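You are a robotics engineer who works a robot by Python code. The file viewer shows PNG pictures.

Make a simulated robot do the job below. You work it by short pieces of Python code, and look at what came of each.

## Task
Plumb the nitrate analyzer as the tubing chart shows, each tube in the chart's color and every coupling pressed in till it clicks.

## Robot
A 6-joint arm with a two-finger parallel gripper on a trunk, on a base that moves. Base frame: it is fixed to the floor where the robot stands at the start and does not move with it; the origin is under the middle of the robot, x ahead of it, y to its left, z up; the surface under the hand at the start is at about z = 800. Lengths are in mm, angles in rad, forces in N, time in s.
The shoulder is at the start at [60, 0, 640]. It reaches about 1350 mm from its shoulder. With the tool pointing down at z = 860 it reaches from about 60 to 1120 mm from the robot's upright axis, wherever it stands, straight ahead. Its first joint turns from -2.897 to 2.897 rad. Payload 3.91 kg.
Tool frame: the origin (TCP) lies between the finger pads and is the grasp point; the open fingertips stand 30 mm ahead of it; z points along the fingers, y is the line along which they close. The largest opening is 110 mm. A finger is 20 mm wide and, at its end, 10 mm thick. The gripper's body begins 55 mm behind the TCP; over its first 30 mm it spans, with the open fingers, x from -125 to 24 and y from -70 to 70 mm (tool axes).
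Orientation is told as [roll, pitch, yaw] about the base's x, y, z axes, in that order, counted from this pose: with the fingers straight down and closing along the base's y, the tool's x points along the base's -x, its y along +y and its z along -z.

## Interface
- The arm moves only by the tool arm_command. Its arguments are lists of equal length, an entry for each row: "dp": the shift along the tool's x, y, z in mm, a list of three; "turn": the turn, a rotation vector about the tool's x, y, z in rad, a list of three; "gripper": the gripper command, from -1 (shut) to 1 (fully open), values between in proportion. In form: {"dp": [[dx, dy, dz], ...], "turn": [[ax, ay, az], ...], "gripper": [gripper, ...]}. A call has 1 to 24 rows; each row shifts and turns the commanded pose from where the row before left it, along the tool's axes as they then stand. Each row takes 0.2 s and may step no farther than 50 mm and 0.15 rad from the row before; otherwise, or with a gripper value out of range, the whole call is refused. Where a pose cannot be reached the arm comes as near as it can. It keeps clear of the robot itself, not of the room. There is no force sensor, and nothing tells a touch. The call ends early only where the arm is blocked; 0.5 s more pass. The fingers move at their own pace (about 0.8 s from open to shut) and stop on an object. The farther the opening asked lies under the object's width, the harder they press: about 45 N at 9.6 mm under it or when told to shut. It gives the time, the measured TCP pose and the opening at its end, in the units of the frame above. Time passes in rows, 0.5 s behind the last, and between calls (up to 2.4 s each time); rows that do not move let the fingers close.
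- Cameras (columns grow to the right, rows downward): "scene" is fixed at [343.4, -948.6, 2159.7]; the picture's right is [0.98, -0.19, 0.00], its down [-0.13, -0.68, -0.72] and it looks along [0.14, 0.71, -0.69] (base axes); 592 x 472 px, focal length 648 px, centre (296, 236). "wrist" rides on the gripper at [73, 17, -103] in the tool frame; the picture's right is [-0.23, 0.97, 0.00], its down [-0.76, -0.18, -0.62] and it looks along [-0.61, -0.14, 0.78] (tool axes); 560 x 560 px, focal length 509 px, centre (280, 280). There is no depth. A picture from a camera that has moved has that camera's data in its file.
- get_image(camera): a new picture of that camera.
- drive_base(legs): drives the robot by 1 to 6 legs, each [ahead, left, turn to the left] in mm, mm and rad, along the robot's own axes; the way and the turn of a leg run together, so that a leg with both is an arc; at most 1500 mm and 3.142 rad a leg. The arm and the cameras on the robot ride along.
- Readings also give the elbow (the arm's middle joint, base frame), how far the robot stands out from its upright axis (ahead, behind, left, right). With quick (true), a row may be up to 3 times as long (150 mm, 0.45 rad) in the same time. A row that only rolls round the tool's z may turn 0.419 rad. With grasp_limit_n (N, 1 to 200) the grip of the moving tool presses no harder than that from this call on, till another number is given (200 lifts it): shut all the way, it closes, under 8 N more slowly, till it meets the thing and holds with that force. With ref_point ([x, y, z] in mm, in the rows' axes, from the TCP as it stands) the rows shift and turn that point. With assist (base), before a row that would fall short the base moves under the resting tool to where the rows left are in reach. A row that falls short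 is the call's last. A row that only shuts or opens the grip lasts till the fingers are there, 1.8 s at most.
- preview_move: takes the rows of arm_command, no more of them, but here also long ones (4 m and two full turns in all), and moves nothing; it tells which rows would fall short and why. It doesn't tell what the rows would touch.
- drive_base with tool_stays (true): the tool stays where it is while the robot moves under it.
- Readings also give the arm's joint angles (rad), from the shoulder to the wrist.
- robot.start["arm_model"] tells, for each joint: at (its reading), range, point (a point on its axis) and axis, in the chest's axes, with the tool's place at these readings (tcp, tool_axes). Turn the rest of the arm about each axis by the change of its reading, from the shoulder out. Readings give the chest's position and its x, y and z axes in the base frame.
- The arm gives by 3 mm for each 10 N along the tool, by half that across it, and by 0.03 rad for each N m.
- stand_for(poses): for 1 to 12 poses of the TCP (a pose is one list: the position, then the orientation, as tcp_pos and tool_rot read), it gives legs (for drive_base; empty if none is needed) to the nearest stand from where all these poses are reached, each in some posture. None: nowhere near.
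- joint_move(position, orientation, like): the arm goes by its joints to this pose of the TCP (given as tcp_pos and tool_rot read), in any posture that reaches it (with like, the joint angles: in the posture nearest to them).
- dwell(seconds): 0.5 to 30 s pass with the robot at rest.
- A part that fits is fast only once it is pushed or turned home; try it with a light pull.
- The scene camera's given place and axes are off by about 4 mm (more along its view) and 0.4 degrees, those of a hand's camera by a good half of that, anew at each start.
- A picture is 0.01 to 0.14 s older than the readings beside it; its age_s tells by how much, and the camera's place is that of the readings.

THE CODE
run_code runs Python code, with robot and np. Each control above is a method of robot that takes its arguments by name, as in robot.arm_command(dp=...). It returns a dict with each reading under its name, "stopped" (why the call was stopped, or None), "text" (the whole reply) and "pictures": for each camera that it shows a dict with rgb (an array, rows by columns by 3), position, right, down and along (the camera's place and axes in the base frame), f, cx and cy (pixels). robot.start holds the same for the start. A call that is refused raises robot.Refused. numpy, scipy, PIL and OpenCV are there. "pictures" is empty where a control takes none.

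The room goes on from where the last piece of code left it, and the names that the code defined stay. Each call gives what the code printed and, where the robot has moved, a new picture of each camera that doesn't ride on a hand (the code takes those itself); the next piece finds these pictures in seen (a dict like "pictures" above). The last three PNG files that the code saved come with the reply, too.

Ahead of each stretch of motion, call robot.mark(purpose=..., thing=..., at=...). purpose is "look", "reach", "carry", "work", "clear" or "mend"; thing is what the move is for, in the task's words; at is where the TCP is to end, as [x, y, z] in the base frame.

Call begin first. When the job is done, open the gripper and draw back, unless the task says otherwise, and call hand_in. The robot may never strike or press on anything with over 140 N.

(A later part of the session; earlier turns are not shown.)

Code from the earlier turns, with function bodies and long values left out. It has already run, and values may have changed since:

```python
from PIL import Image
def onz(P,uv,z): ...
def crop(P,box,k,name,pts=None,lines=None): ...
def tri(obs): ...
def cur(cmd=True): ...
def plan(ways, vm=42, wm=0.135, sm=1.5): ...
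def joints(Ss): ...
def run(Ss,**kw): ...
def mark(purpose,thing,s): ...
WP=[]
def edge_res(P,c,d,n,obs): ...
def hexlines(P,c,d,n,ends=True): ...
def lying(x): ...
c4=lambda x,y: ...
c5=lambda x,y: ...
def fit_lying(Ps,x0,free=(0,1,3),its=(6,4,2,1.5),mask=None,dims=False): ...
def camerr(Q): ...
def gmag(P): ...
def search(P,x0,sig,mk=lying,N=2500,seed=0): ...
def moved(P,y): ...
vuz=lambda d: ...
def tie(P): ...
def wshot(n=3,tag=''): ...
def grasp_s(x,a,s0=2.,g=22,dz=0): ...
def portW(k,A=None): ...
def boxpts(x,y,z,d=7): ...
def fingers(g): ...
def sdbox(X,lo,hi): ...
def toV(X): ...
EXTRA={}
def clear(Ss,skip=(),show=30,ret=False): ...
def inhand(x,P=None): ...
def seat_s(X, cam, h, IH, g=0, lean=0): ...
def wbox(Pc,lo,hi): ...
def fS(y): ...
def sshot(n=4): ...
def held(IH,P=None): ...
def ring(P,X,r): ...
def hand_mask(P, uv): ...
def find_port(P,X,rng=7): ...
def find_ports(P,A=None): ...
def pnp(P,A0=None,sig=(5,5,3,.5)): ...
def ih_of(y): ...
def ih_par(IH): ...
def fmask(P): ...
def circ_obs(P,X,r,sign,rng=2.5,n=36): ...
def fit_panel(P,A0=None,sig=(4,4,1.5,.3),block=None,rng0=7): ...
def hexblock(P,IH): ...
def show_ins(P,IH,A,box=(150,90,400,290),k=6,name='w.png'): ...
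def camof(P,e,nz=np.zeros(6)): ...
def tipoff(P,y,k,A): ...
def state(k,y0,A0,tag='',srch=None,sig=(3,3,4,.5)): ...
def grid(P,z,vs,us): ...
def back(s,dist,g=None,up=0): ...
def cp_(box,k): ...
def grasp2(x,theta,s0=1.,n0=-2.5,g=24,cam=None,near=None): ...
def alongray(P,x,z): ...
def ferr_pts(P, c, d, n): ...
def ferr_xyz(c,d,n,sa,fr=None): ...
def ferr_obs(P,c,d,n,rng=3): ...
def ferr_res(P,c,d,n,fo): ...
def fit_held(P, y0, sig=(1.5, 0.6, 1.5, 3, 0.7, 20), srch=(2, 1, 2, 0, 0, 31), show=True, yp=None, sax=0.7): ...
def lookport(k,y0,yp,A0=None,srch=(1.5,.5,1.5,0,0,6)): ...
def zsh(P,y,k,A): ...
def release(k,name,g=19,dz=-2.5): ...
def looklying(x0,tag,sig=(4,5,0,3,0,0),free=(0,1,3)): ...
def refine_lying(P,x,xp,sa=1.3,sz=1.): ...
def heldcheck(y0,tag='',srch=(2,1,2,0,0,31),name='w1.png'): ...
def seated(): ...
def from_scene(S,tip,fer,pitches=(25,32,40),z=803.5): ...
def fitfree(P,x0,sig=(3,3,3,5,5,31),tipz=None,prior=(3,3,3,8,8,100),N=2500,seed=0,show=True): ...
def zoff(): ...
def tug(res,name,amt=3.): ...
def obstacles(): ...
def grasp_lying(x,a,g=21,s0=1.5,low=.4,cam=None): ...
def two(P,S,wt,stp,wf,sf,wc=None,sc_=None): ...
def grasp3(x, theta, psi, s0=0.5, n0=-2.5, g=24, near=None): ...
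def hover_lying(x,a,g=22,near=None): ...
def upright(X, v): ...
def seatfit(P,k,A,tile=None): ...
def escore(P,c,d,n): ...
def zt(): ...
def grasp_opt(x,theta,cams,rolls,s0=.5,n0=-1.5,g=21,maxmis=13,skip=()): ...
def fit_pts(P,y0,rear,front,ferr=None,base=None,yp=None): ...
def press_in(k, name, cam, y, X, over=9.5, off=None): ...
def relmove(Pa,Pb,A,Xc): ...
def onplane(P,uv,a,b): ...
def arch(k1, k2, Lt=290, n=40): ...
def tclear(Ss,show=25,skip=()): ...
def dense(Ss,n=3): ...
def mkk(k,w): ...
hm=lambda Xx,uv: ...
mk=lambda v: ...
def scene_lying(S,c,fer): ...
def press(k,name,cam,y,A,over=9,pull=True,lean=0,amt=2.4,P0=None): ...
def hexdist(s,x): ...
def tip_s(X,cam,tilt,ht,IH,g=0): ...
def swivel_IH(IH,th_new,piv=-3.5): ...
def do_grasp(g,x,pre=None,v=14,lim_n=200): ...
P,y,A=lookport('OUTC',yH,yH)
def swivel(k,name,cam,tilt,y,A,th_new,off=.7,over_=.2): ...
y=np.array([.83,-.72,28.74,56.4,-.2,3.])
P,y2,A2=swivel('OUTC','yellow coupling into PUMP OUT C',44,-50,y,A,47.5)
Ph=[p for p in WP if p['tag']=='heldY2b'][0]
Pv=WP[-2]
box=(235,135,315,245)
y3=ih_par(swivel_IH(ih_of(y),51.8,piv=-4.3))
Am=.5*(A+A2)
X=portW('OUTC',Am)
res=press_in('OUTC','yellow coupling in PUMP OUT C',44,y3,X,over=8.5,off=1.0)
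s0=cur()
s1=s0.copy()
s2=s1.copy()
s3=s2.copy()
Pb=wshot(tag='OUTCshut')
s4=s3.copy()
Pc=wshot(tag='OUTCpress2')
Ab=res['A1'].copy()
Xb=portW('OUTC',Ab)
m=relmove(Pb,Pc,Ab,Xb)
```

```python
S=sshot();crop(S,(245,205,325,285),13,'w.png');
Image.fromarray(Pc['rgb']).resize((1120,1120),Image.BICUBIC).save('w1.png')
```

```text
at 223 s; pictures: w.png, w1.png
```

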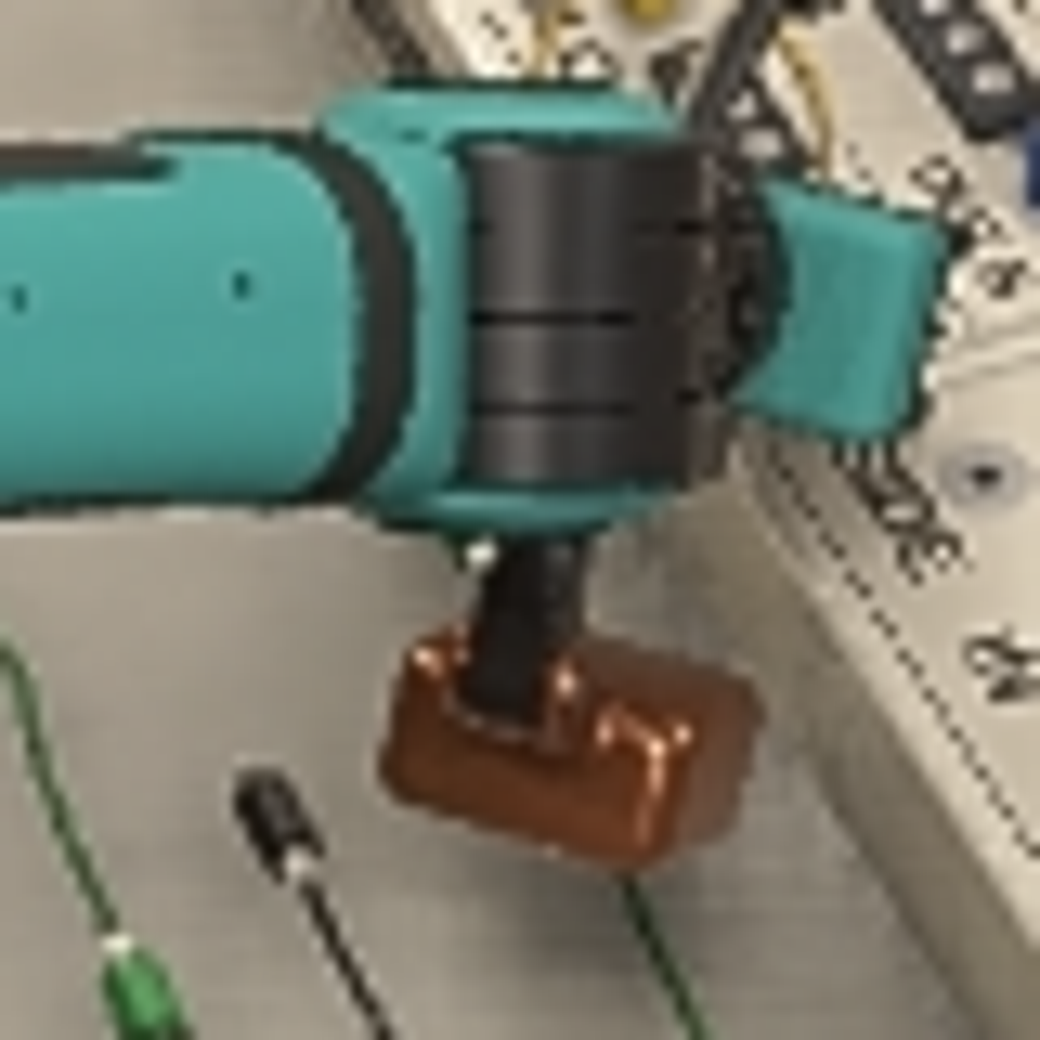

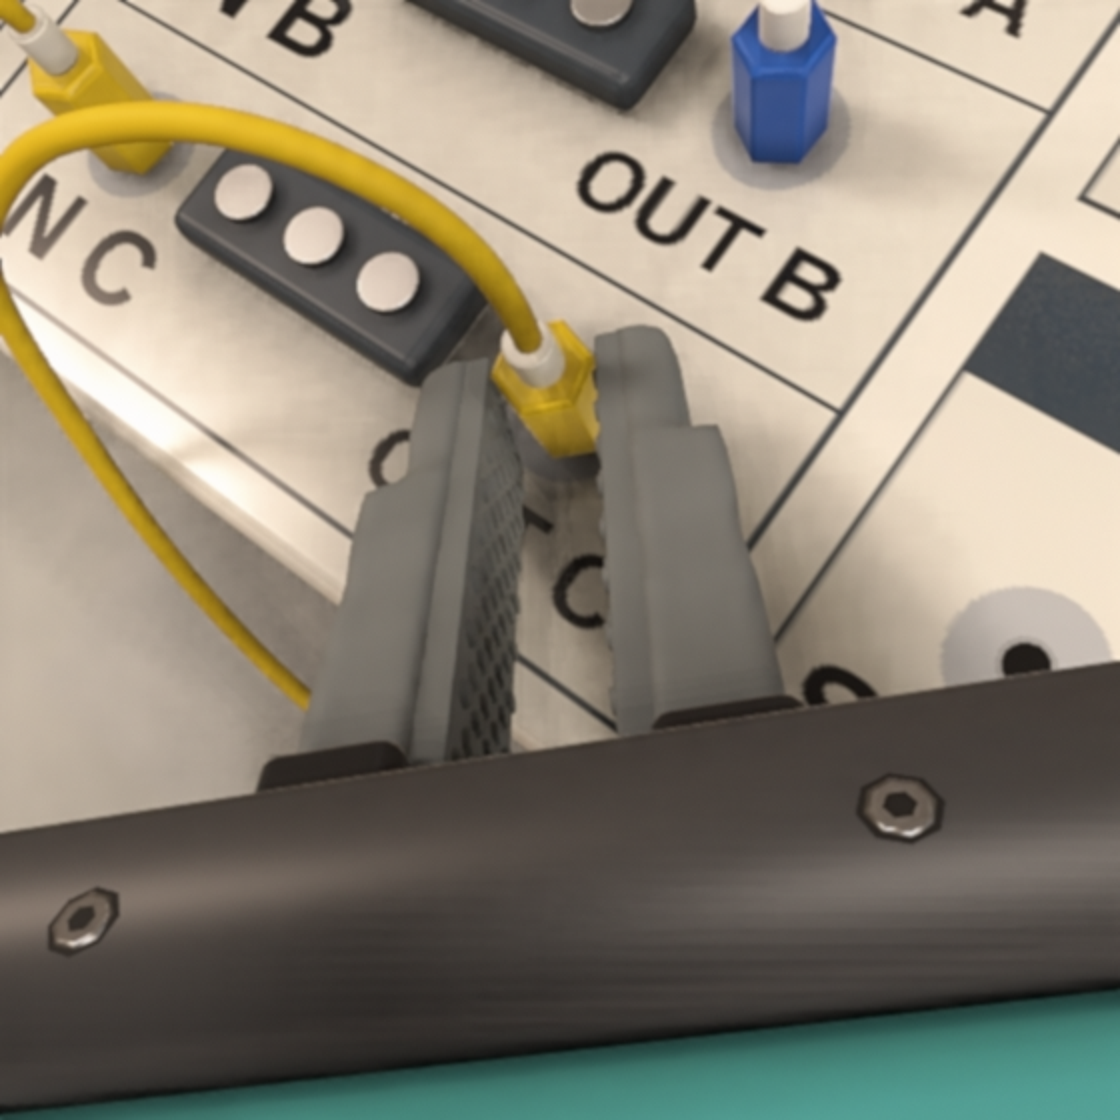

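```python
so=release('OUTC','yellow coupling in PUMP OUT C',g=19,dz=6.3);seated()
w=np.array([-68,-35,915,66,6,0,22.])
ways=[np.r_[back(so,22),14],back(so,48,22,14),[-52,-38,935,55,-20,0,22],w]
Ss=plan(ways);print(len(Ss),np.abs(joints(Ss)).max(0));clear(dense(Ss)[3:]);tclear(dense(Ss)[3:])
mark('reach','yellow tube, free coupling',[-72,-50,812,66,15,0,22])
run(Ss)
P=wshot(tag='lookY2a');S=sshot();crop(S,(245,205,325,285),12,'w1.png');Image.fromarray(P['rgb']).resize((1120,1120),Image.BICUBIC).save('w.png')
```

```text
t 224.1 rows 2 meas [  3.79  -0.42 872.06  43.9  -52.08   0.21] err [-1.    0.12  0.77 -0.1  -0.28  0.21] width 19.2 q [-0.5   0.    2.05  1.05  0.45  1.82]
13 [0.64 0.12 2.06 1.03 1.43 2.42]
clear: [(-0.2, 'fing', 'OUTC', 0), (7.2, 'fing', 'analyzer', 0), (18.0, 'fing', 'blk0', 0), (22.9, 'copper', 'analyzer', 0), (25.1, 'copper', 'table', 0), (27.9, 'copper', 'Ka', 0)]
tubes: []
t 227.1 rows 13 meas [-69.91 -35.53 916.25  66.08   5.73   0.06] err [-1.91 -0.53  1.25  0.08 -0.27  0.06] width 21.7 q [-0.64  0.11  1.68 -0.07  1.43  2.41]
at 227 s; pictures: scene, w1.png, w.png
```

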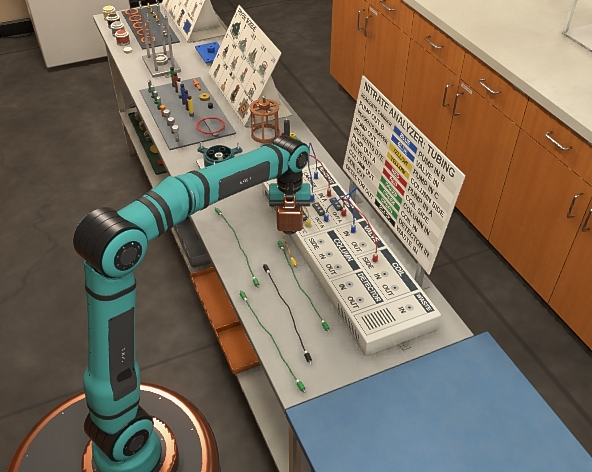

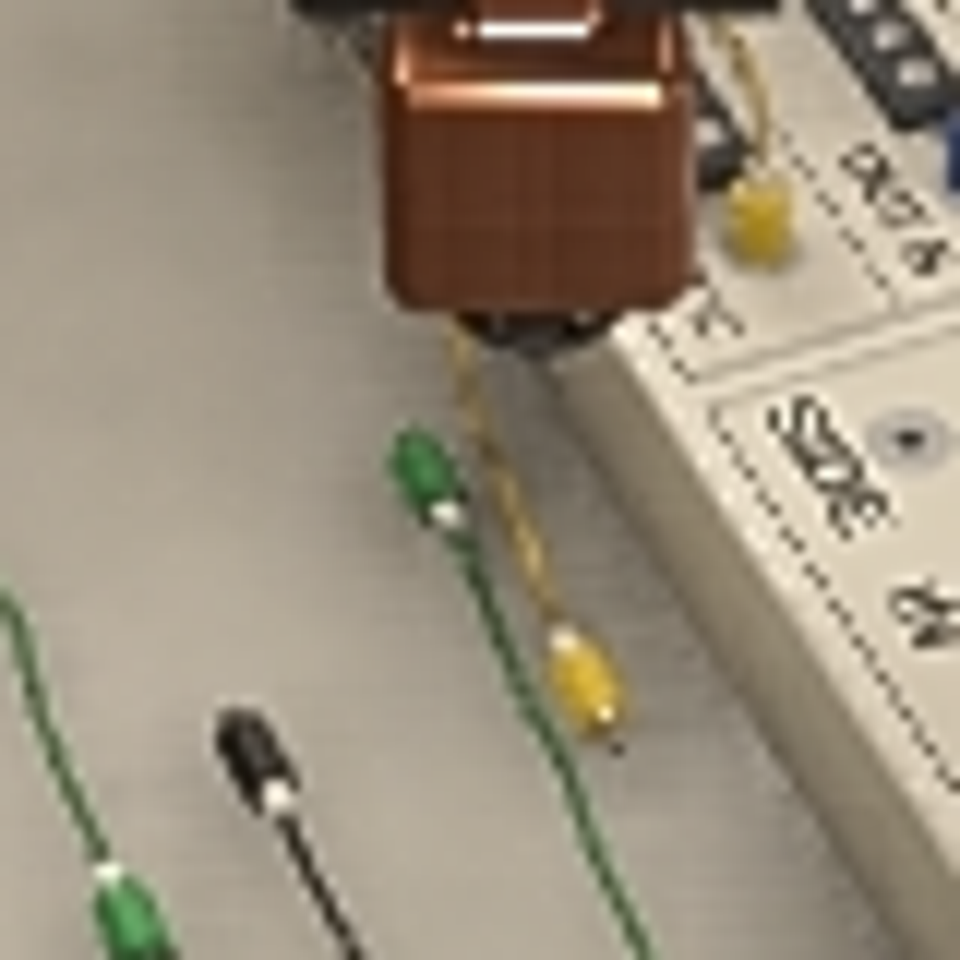

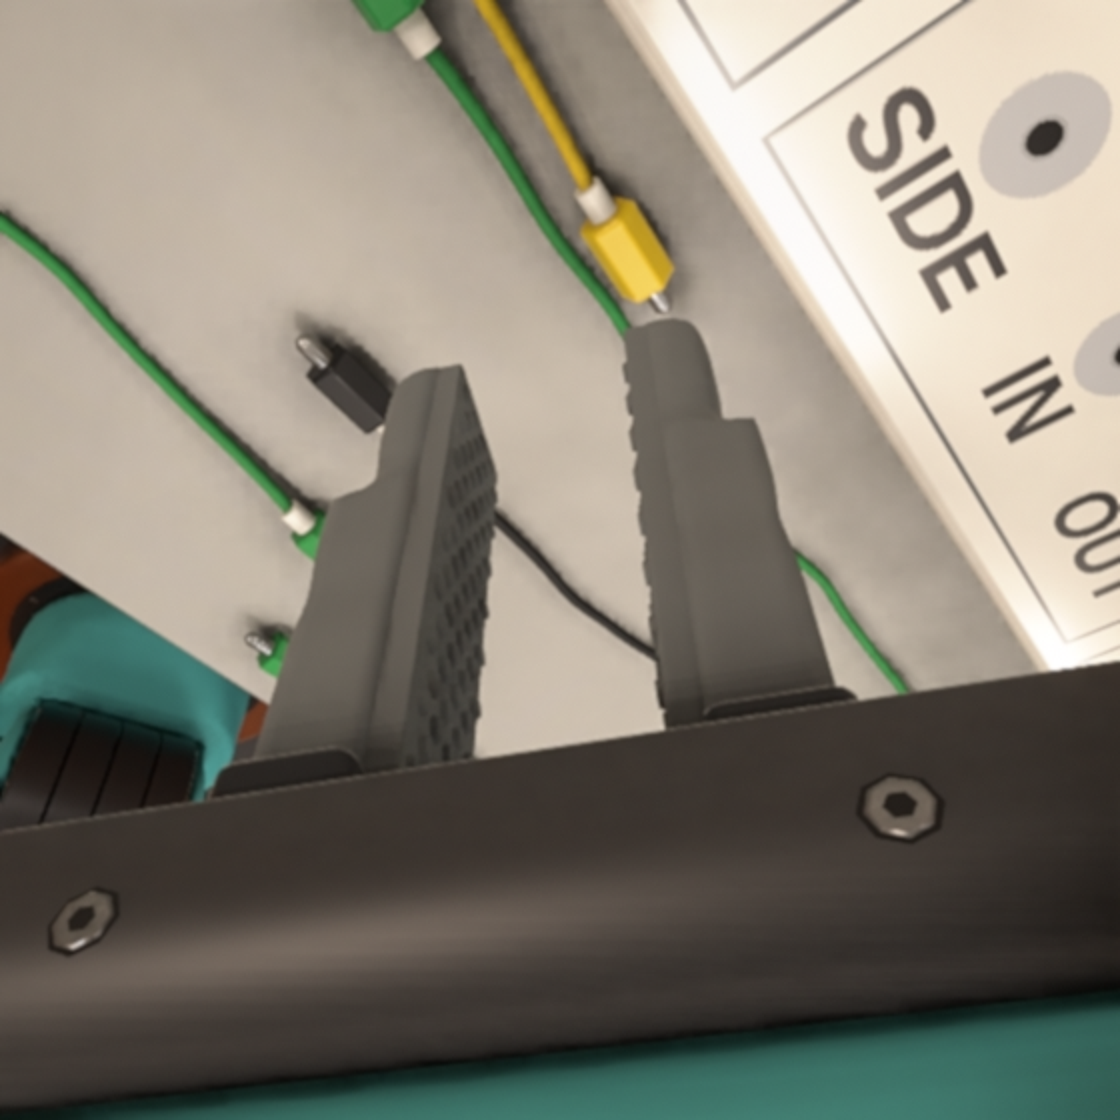

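```python
cp=cp_((245,205),12);c2=cp_((0,0),2)
T_=tri([P,S],[c2(662,306),cp(612,745)]) if False else None
c_=from_scene(P,c2(662,306),c2(588,185),pitches=(5,15,25),z=803)
c_=from_scene(S,cp(612,745),cp(560,630),pitches=(5,15,25),z=803)
x=fitfree(P,np.r_[c_[1][:5],0],sig=(3,3,1.5,5,5,31),tipz=zt())
print(toV(onz(P,np.array([c2(560,240),c2(600,292),c2(625,328)]),802.5)))
```

```text
[-73.14 -73.77 804.7  263.31   5.     0.  ] len 40.0
[-72.65 -74.31 807.6  261.63  15.     0.  ] len 43.9
[-72.3  -75.05 809.8  260.22  25.     0.  ] len 48.5
[-72.37 -68.13 804.8  265.51   5.     0.  ] len 37.7
[-73.78 -68.98 809.14 269.64  15.     0.  ] len 32.9
[-75.44 -71.33 813.8  275.46  25.     0.  ] len 30.5
free [-73.48 -74.22 803.89 264.64   2.16  -0.78] rms 0.41 51 0 score 6.62
[[-85.48 -62.17 802.5 ]
 [-86.   -80.01 802.5 ]
 [-86.95 -92.8  802.5 ]]
at 227 s; pictures: w1.png
```

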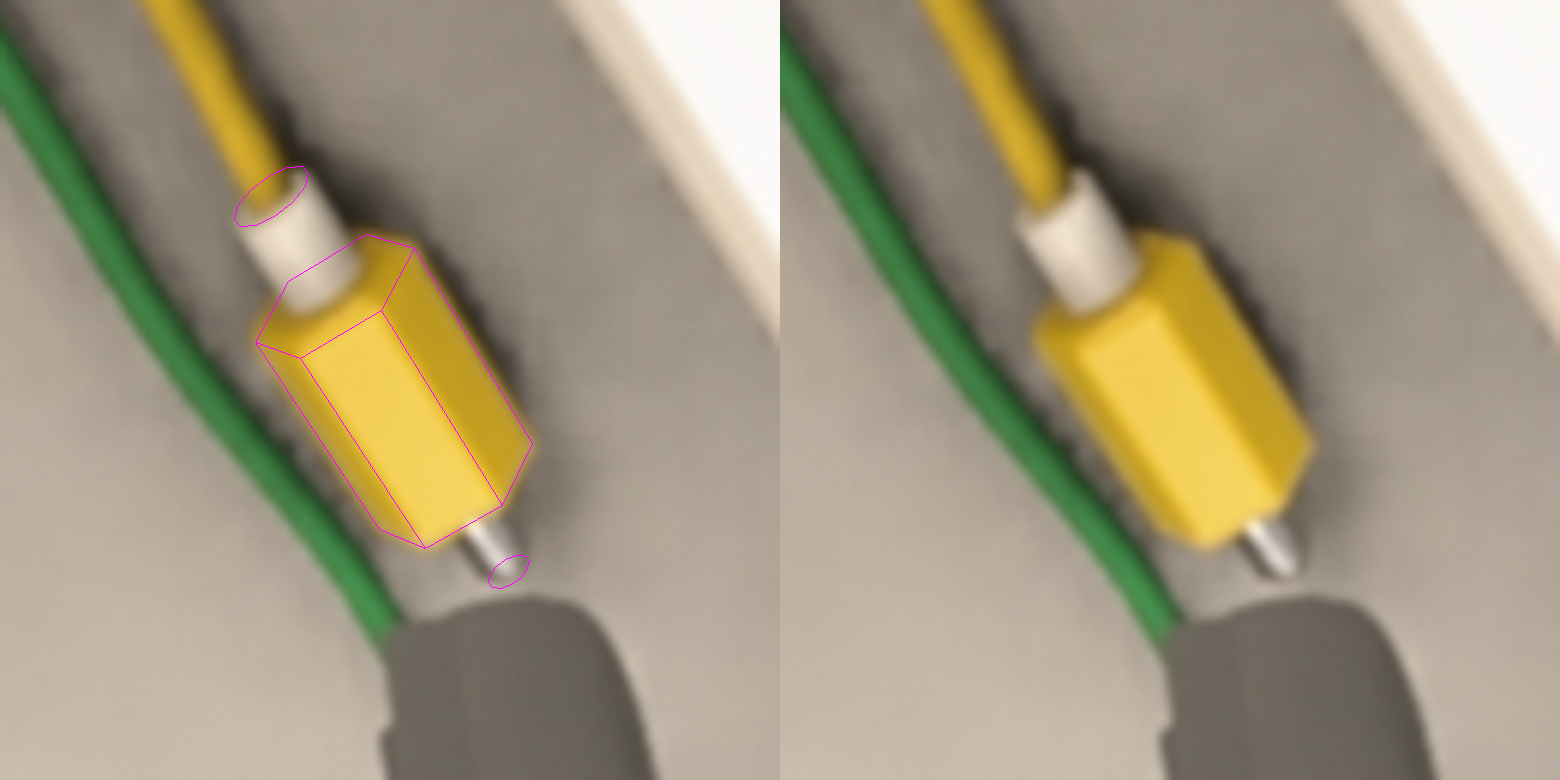

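```python
x[2]=806.6;x[4:]=0;x,e,n=fit_lying([P],x,free=(0,1,3),its=(2.5,2,1.5),mask=lambda X,uv:hand_mask(P,uv));print(x,e)
g=grasp_lying(x,33,g=19.5,cam=88,low=.8);print(g);clear([g]);tclear([g])
p0=g.copy();p0[1]-=37;p0[0]=-72;p0[6]=2;p0[2]=806.2
p1=p0.copy();p1[6]=19.5;p1[1]+=5;p1[0]=-73
ways=[np.r_[p0[0]-2,p0[1]+12,p0[2]+48,84,28,0,6],np.r_[p0[:2],p0[2]+14,p0[3:],26],np.r_[p0,12]]
Ss=np.vstack([plan(ways),p1]);print(len(Ss),np.abs(joints(Ss)).max(0));clear(dense(Ss))
mark('reach','yellow tube, free coupling',g)
run(Ss)
P=wshot(tag='lowY2a');crop(P,(60,0,500,300),3,'w.png',lines=hexlines(P,*lying(x)));
```

```text
[-72.8  -72.87 806.6  265.68   0.     0.  ] 0.30935600438189914
[-72.91 -74.36 806.17  88.    33.     0.    19.5 ]
clear: [(-0.3, 'fing', 'table', 0), (3.4, 'palm', 'analyzer', 0), (7.1, 'fing', 'analyzer', 0), (7.2, 'cam', 'analyzer', 0), (12.1, 'palm', 'OUTC', 0), (27.9, 'palm', 'blk0', 0)]
tubes: []
9 [0.69 0.19 1.86 0.51 1.48 2.4 ]
clear: [(-0.2, 'fing', 'table', 26), (3.4, 'palm', 'analyzer', 23), (7.1, 'cam', 'analyzer', 23), (7.2, 'fing', 'analyzer', 26), (19.0, 'palm', 'OUTC', 26), (28.6, 'cam', 'blk0', 23)]
t 229.2 rows 9 meas [ -73.97 -107.45  807.36   87.93   33.06   -0.29] err [-0.97 -1.09  1.16 -0.07  0.06 -0.29] width 18.9 q [-0.69  0.18  1.86 -0.51  1.42  2.24]
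at 229 s; pictures: scene, w.png
```

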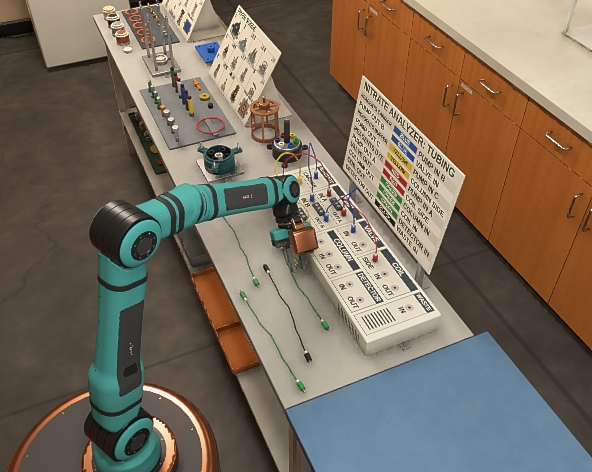

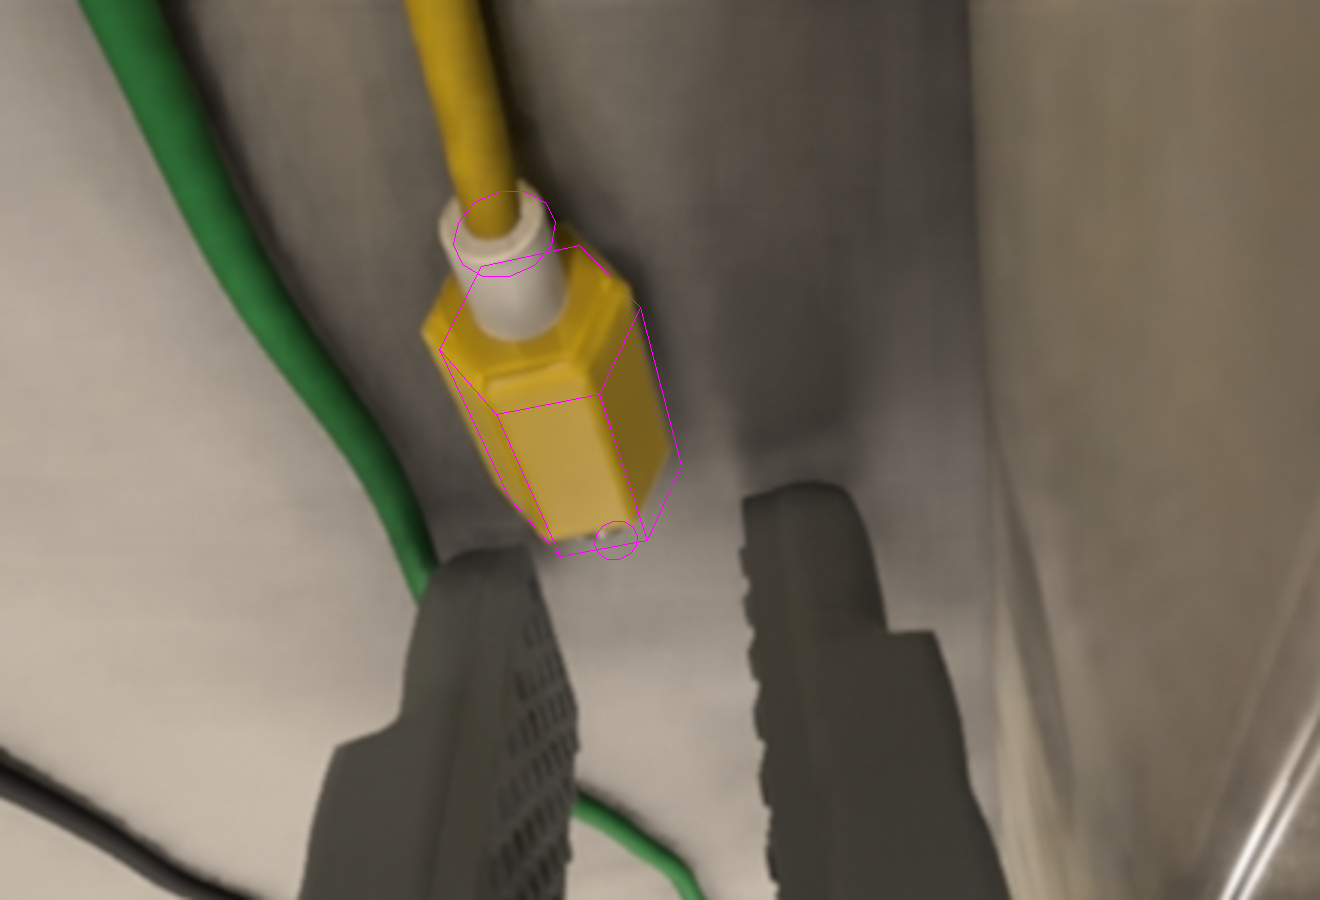

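```python
xp=x.copy();x,sc=search(P,x,(1.5,2,0,2,0,0),N=800);x,e,n=fit_lying([P],x,free=(0,1,3),its=(2.5,2,1.5),mask=lambda X,uv:hand_mask(P,uv));print(x,e)
x=refine_lying(P,x,xp,sa=1.5,sz=1.)
g=grasp_lying(x,33,g=19.5,cam=87,s0=-.3,low=.8);g[2]=min(g[2],806.2);print(g);clear([g])
y0=do_grasp(g,x,v=14)
P,y=heldcheck(y0,'heldY2a',name='h.png',srch=(1.5,.7,1.5,0,0,8))
```

```text
[-73.1  -70.14 806.6  264.85   0.     0.  ] 0.36519580797848505
refined [-73.2  -70.63 806.26 264.85]
[-73.17 -70.33 805.83  87.    33.     0.    19.5 ]
clear: [(-0.6, 'fing', 'table', 0), (3.0, 'palm', 'analyzer', 0), (6.3, 'cam', 'analyzer', 0), (6.6, 'fing', 'analyzer', 0), (11.1, 'palm', 'OUTC', 0), (25.1, 'palm', 'blk0', 0), (27.8, 'cam', 'blk0', 0)]
t 231.0 rows 6 meas [-75.73 -69.7  807.37  87.01  33.12  -0.1 ] err [-2.56  0.63  1.54  0.01  0.12 -0.1 ] width 13.4 q [-0.74  0.21  1.82 -0.48  1.46  2.28]
expected [-0.49 -0.01 29.8  57.    0.    0.  ]
held [ 2.24 -1.28 31.09 58.16  1.47  3.85] rms 0.49 46 5
at 231 s; pictures: scene, h.png
```

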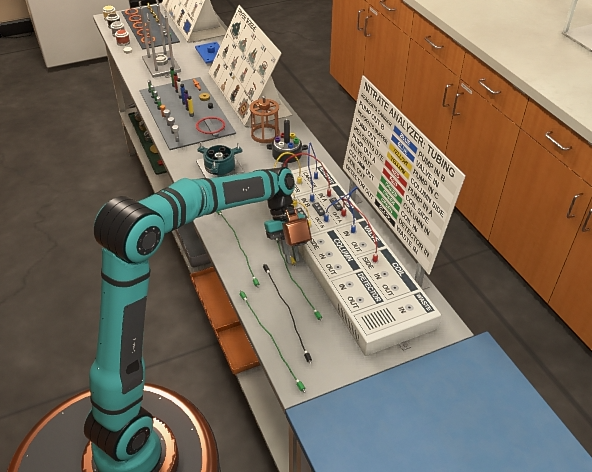

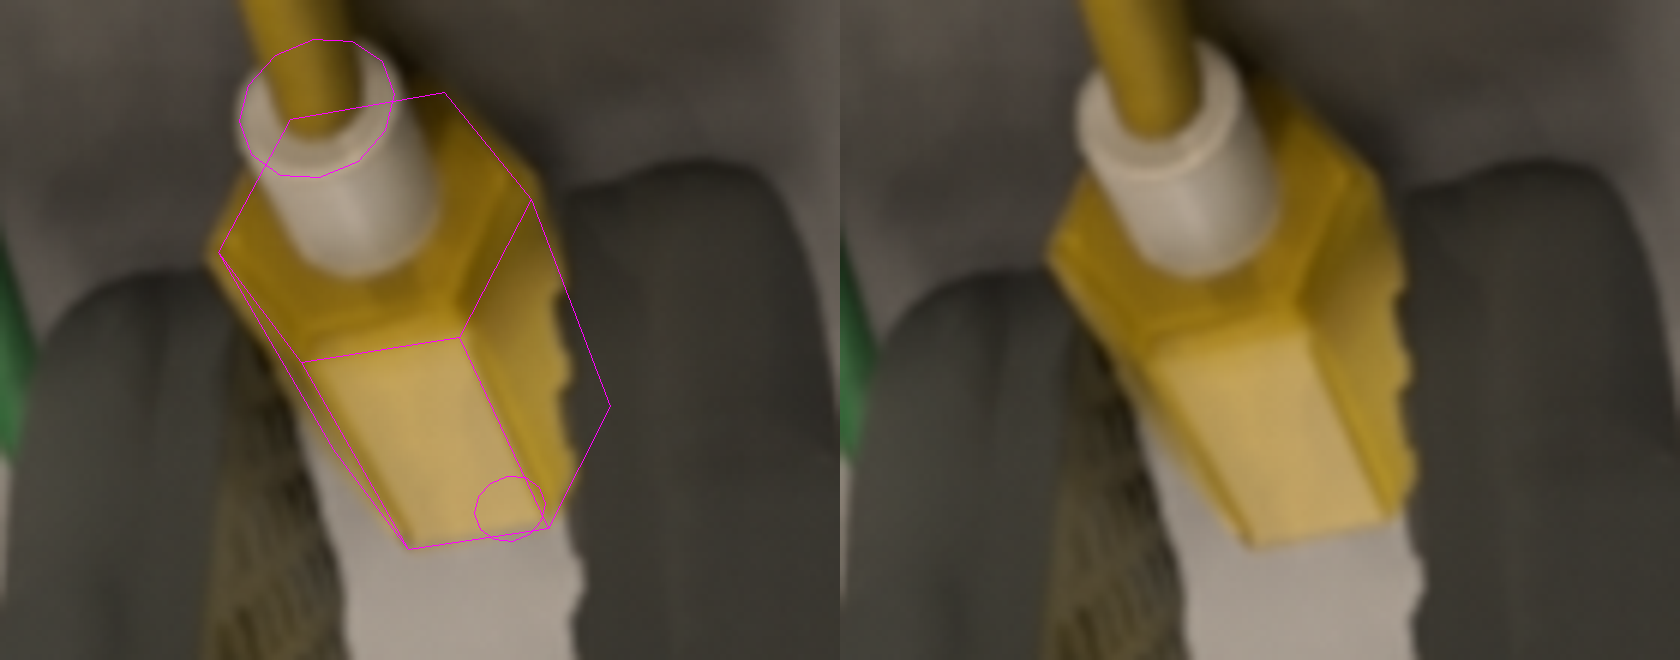

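```python
Ph=[p for p in WP if p['tag']=='heldY2b'][0];box=(230,120,320,245)
Image.fromarray(np.hstack([crop(Q_,box,10,'w.png') for Q_ in(Ph,P)])).save('w.png')
S=sshot();crop(S,(245,215,375,375),8,'w1.png');
```

```text
at 231 s; pictures: w.png, w1.png
```

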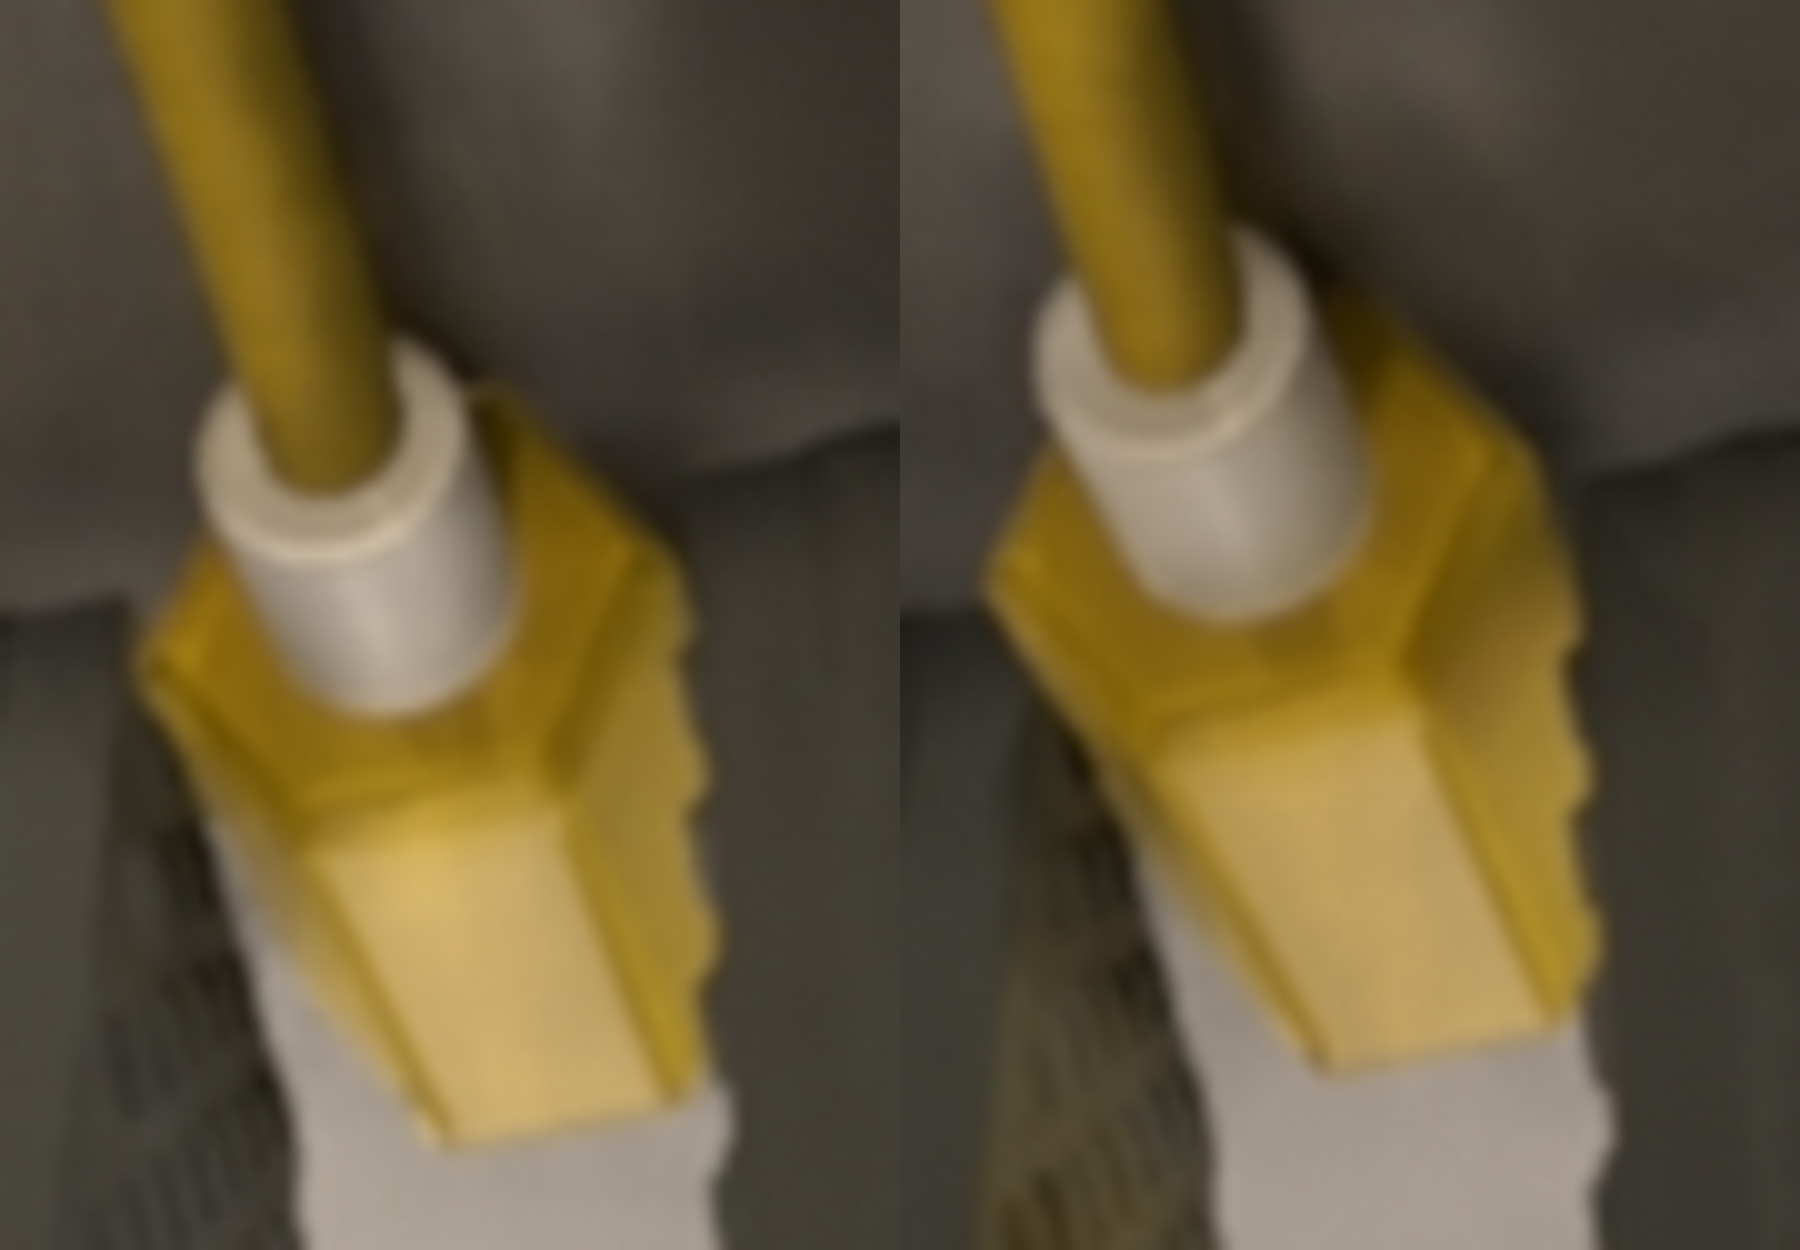

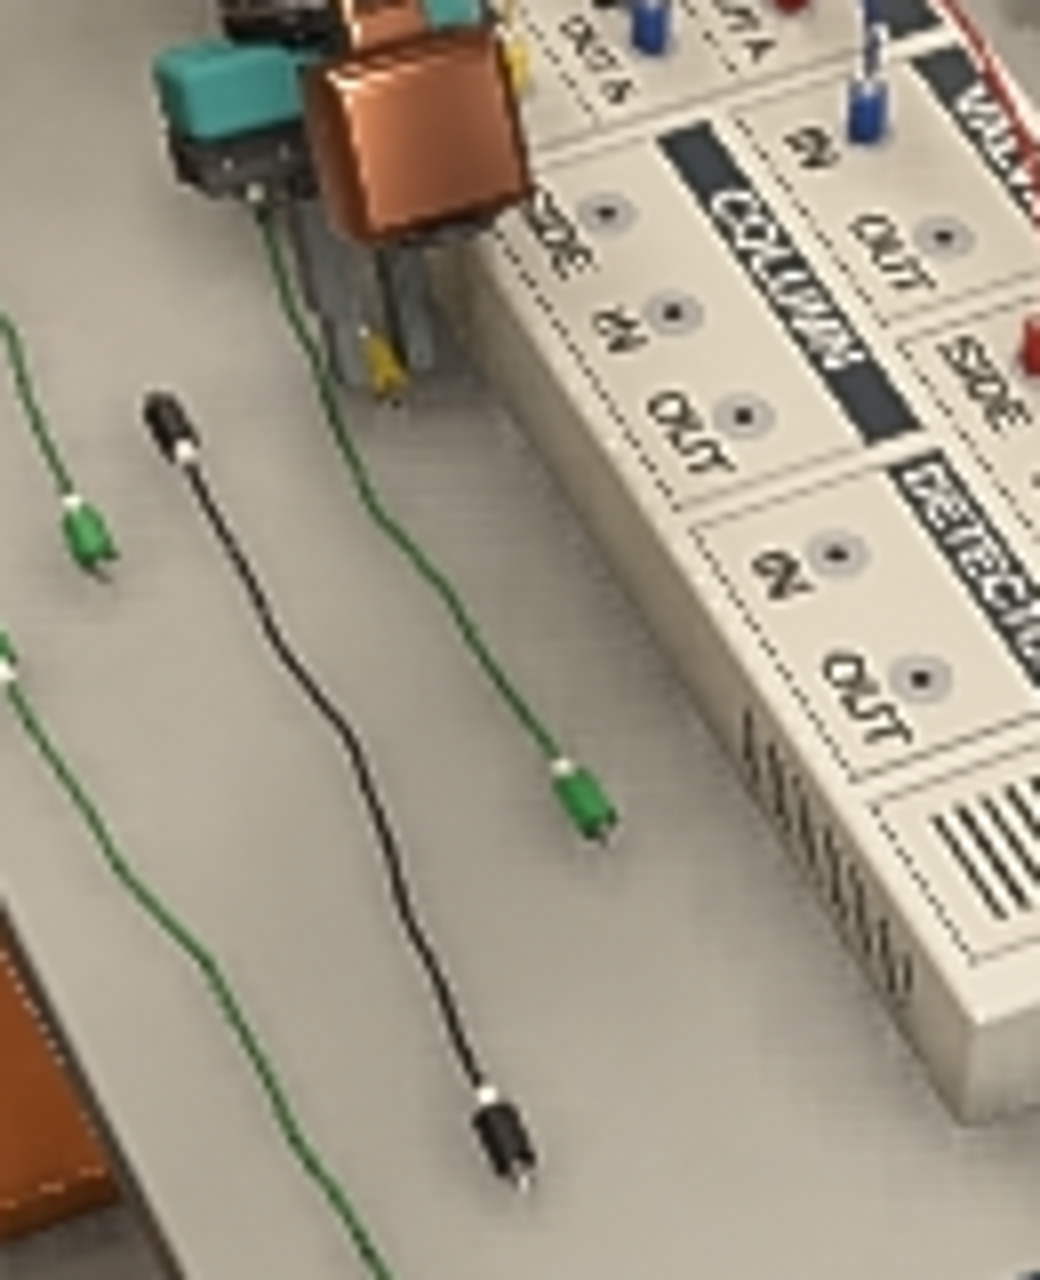

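```python
s1=cur();s1[6]=18.5;s2=s1.copy();s2[0]+=.3;s2[1]+=5.2;s2[2]-=.5;s3=s2.copy();s3[6]=0
mark('mend','yellow tube, free coupling',s3)
run(np.array([s1,s2,s3,s3]))
P,y=heldcheck([.5,0,29.8,57,0,2],'heldY2a2',name='h.png',srch=(1.5,.7,1.5,0,0,8))
Image.fromarray(np.hstack([crop(Q_,box,10,'w.png') for Q_ in(Ph,P)])).save('w.png')
```

```text
t 232.4 rows 4 meas [-75.43 -65.87 805.91  86.92  32.89  -0.05] err [-2.56 -0.75  0.58 -0.08 -0.11 -0.05] width 13.3 q [-0.74  0.21  1.82 -0.48  1.45  2.29]
held [ 0.95 -1.1  29.88 57.78  1.08  3.68] rms 0.43 50 4
at 232 s; pictures: scene, h.png, w.png
```

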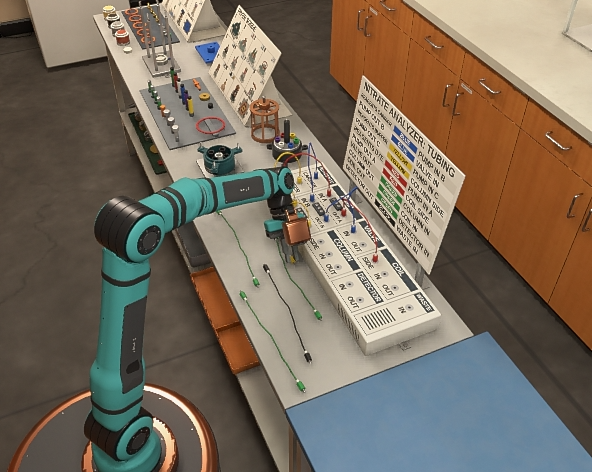

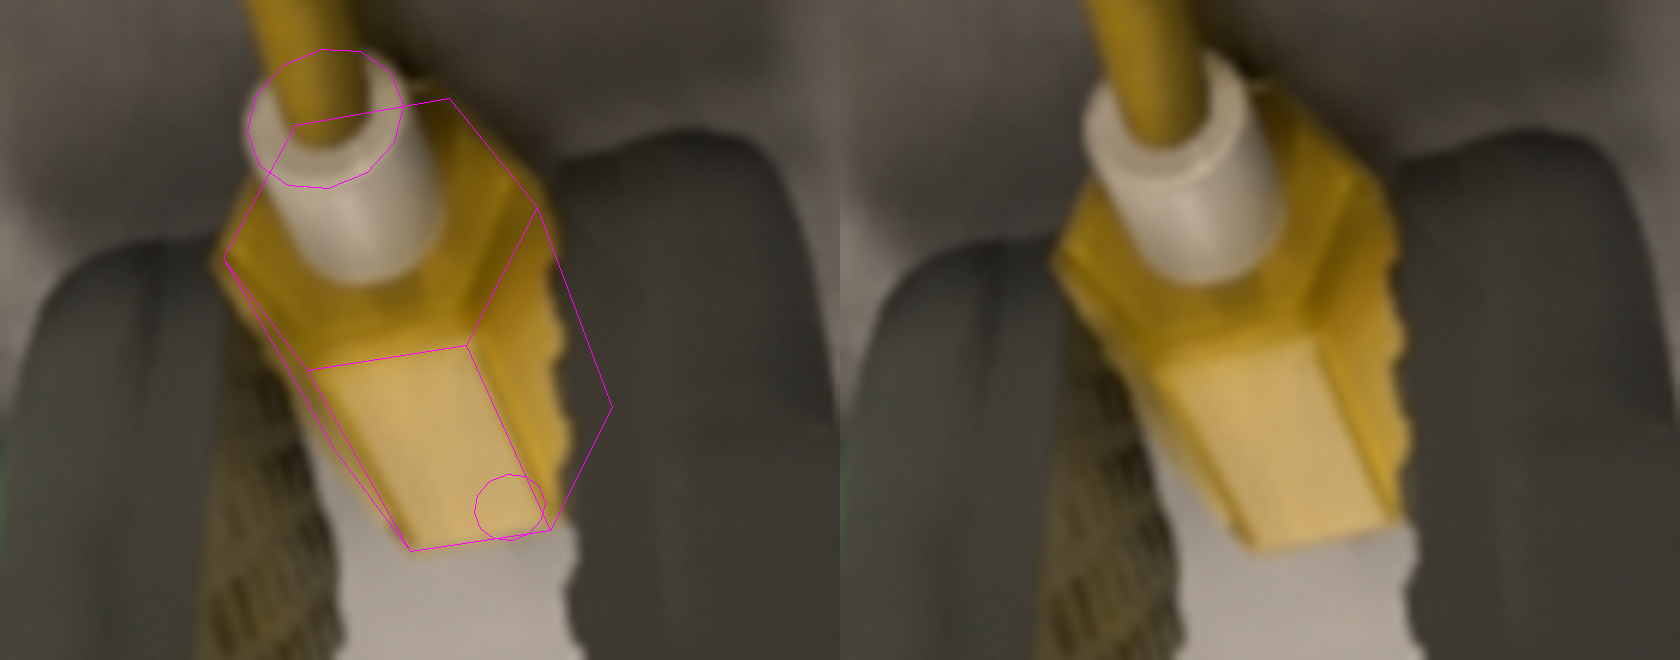

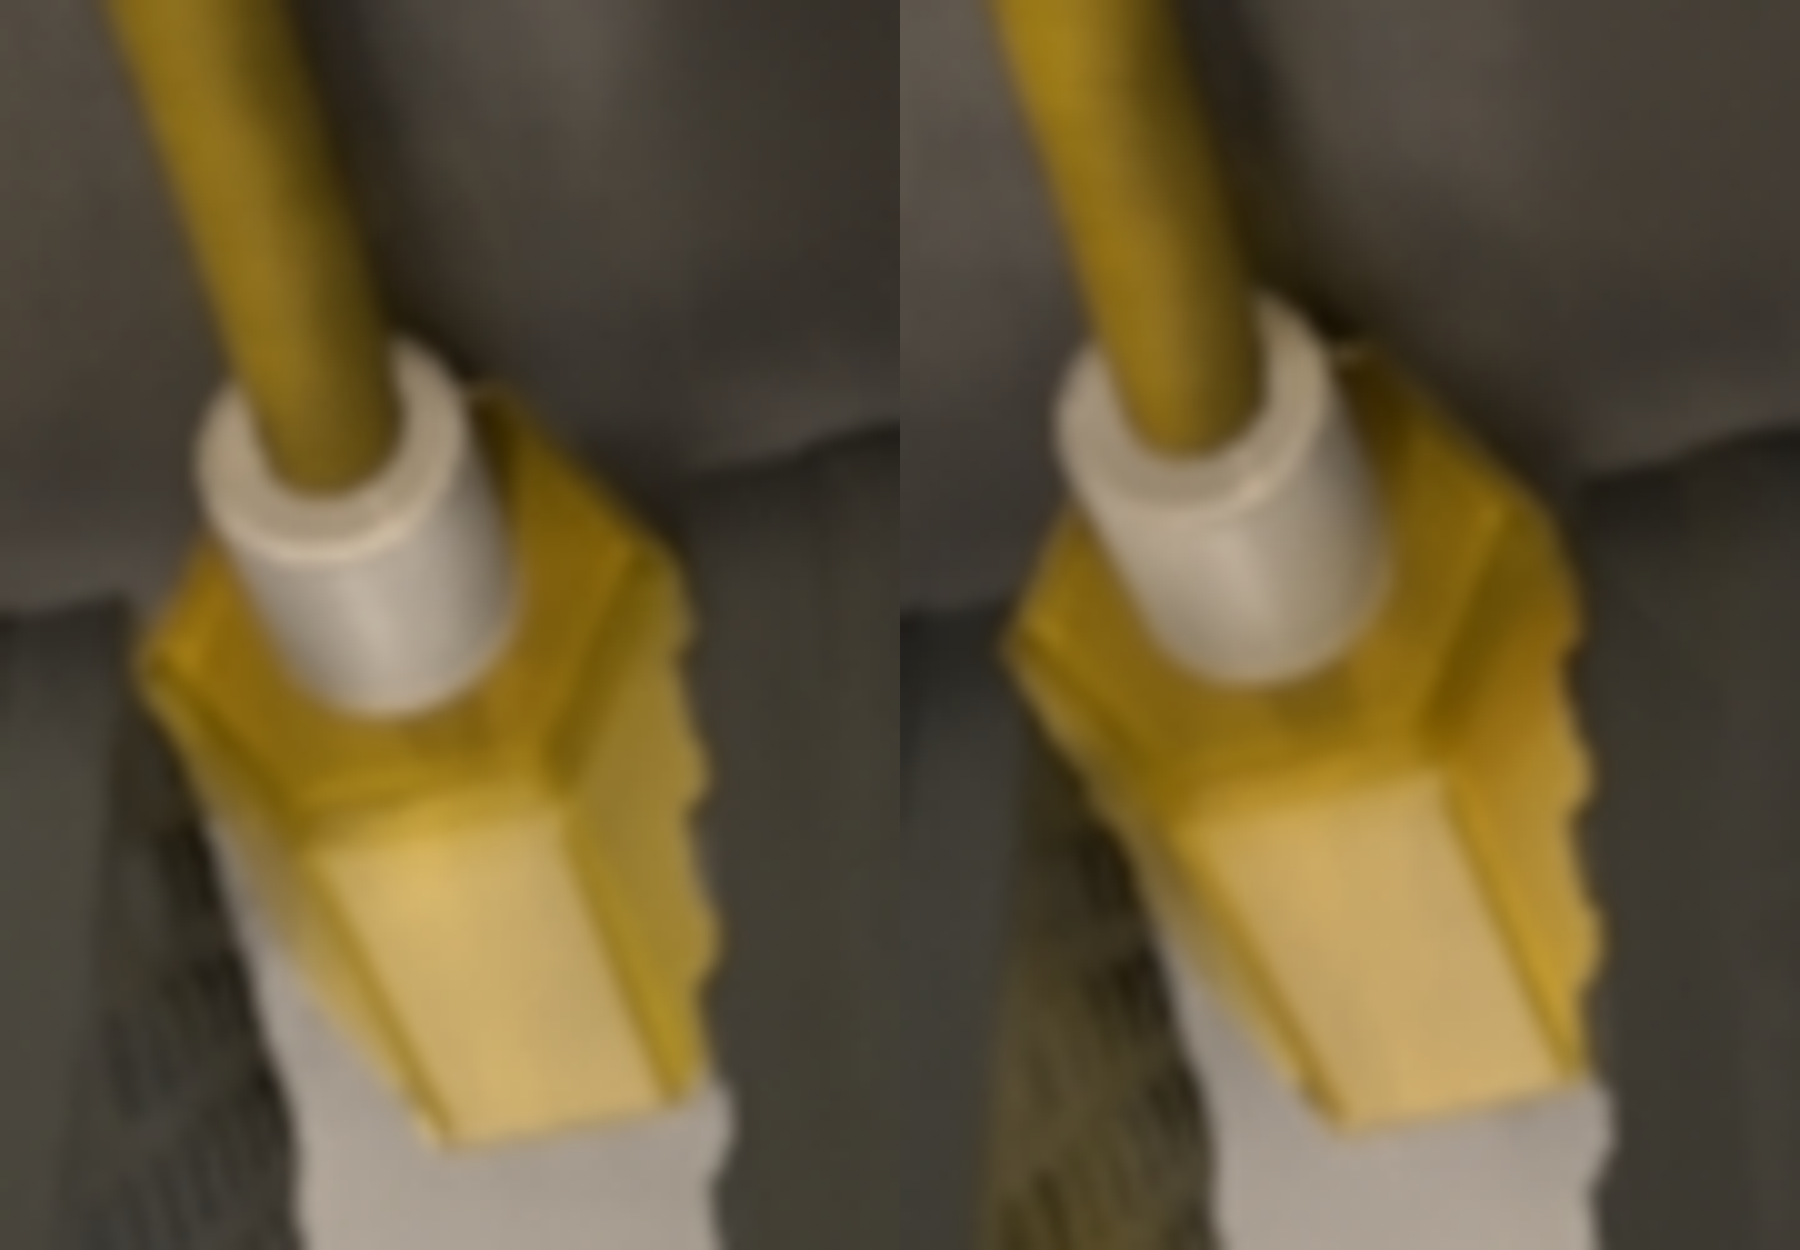

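```python
EXTRA.pop('G2b');EXTRA.pop('G2a')
yH=np.array([1.6,-.95,28.9,57.3,.7,3.5]);IH=ih_of(yH);X=portW('CSIDE');hv=tip_s(X,42,-51,6.5,IH)
c=cur()
ways=[[c[0]-3,c[1]-4,c[2]+38,87,28,0,0,26],[-62,-88,905,72,-5,0,0],[-20,-86,920,52,-38,0,0],np.r_[hv[0]-2,hv[1]-2,hv[2]+12,hv[3:],28],np.r_[hv,18]]
Ss=plan(ways);print(len(Ss),np.abs(joints(Ss)).max(0));clear(dense(Ss)[3:]);tclear(dense(Ss)[3:],show=30);clear([tip_s(X,42,-51,-10,IH)])
mark('carry','yellow tube to COLUMN SIDE',hv)
run(Ss,grasp_limit_n=9)
P,y,A=lookport('CSIDE',yH,yH)
Image.fromarray(np.hstack([crop(Q_,box,8,'h.png',lines=l_) for Q_,l_ in((WP[-2],None),(P,None),(P,hexlines(P,*held(IH,P))))])).save('h.png')
```

```text
16 [0.74 0.21 2.05 0.99 1.46 2.27]
clear: [(11.2, 'fing', 'analyzer', 0), (12.3, 'palm', 'OUTC', 0), (13.8, 'fing', 'table', 0), (16.4, 'copper', 'analyzer', 44), (19.4, 'palm', 'analyzer', 0), (25.1, 'cam', 'analyzer', 0)]
tubes: []
clear: [(0.6, 'fing', 'analyzer', 0), (16.2, 'copper', 'analyzer', 0), (20.3, 'copper', 'table', 0)]
t 236.2 rows 16 meas [  8.88 -74.56 886.13  41.86 -51.28  -0.04] err [-2.19 -1.6   0.29 -0.14 -0.28 -0.04] width 14.0 q [-0.38 -0.03  2.05  1.    0.53  1.82]
held [ 2.51 -1.02 28.16 59.18  1.13 -1.6 ] rms 0.57 52 4
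panel [  5.18  -0.23 861.42  -0.03] holes ['CIN'] rings {'CSIDE': (7, 11.02), 'CIN': (21, 11.04)}
tip, shoulder [-0.52  0.9   7.35] [ 0.4   2.   17.24]
at 236 s; pictures: scene, w.png, w1.png
```

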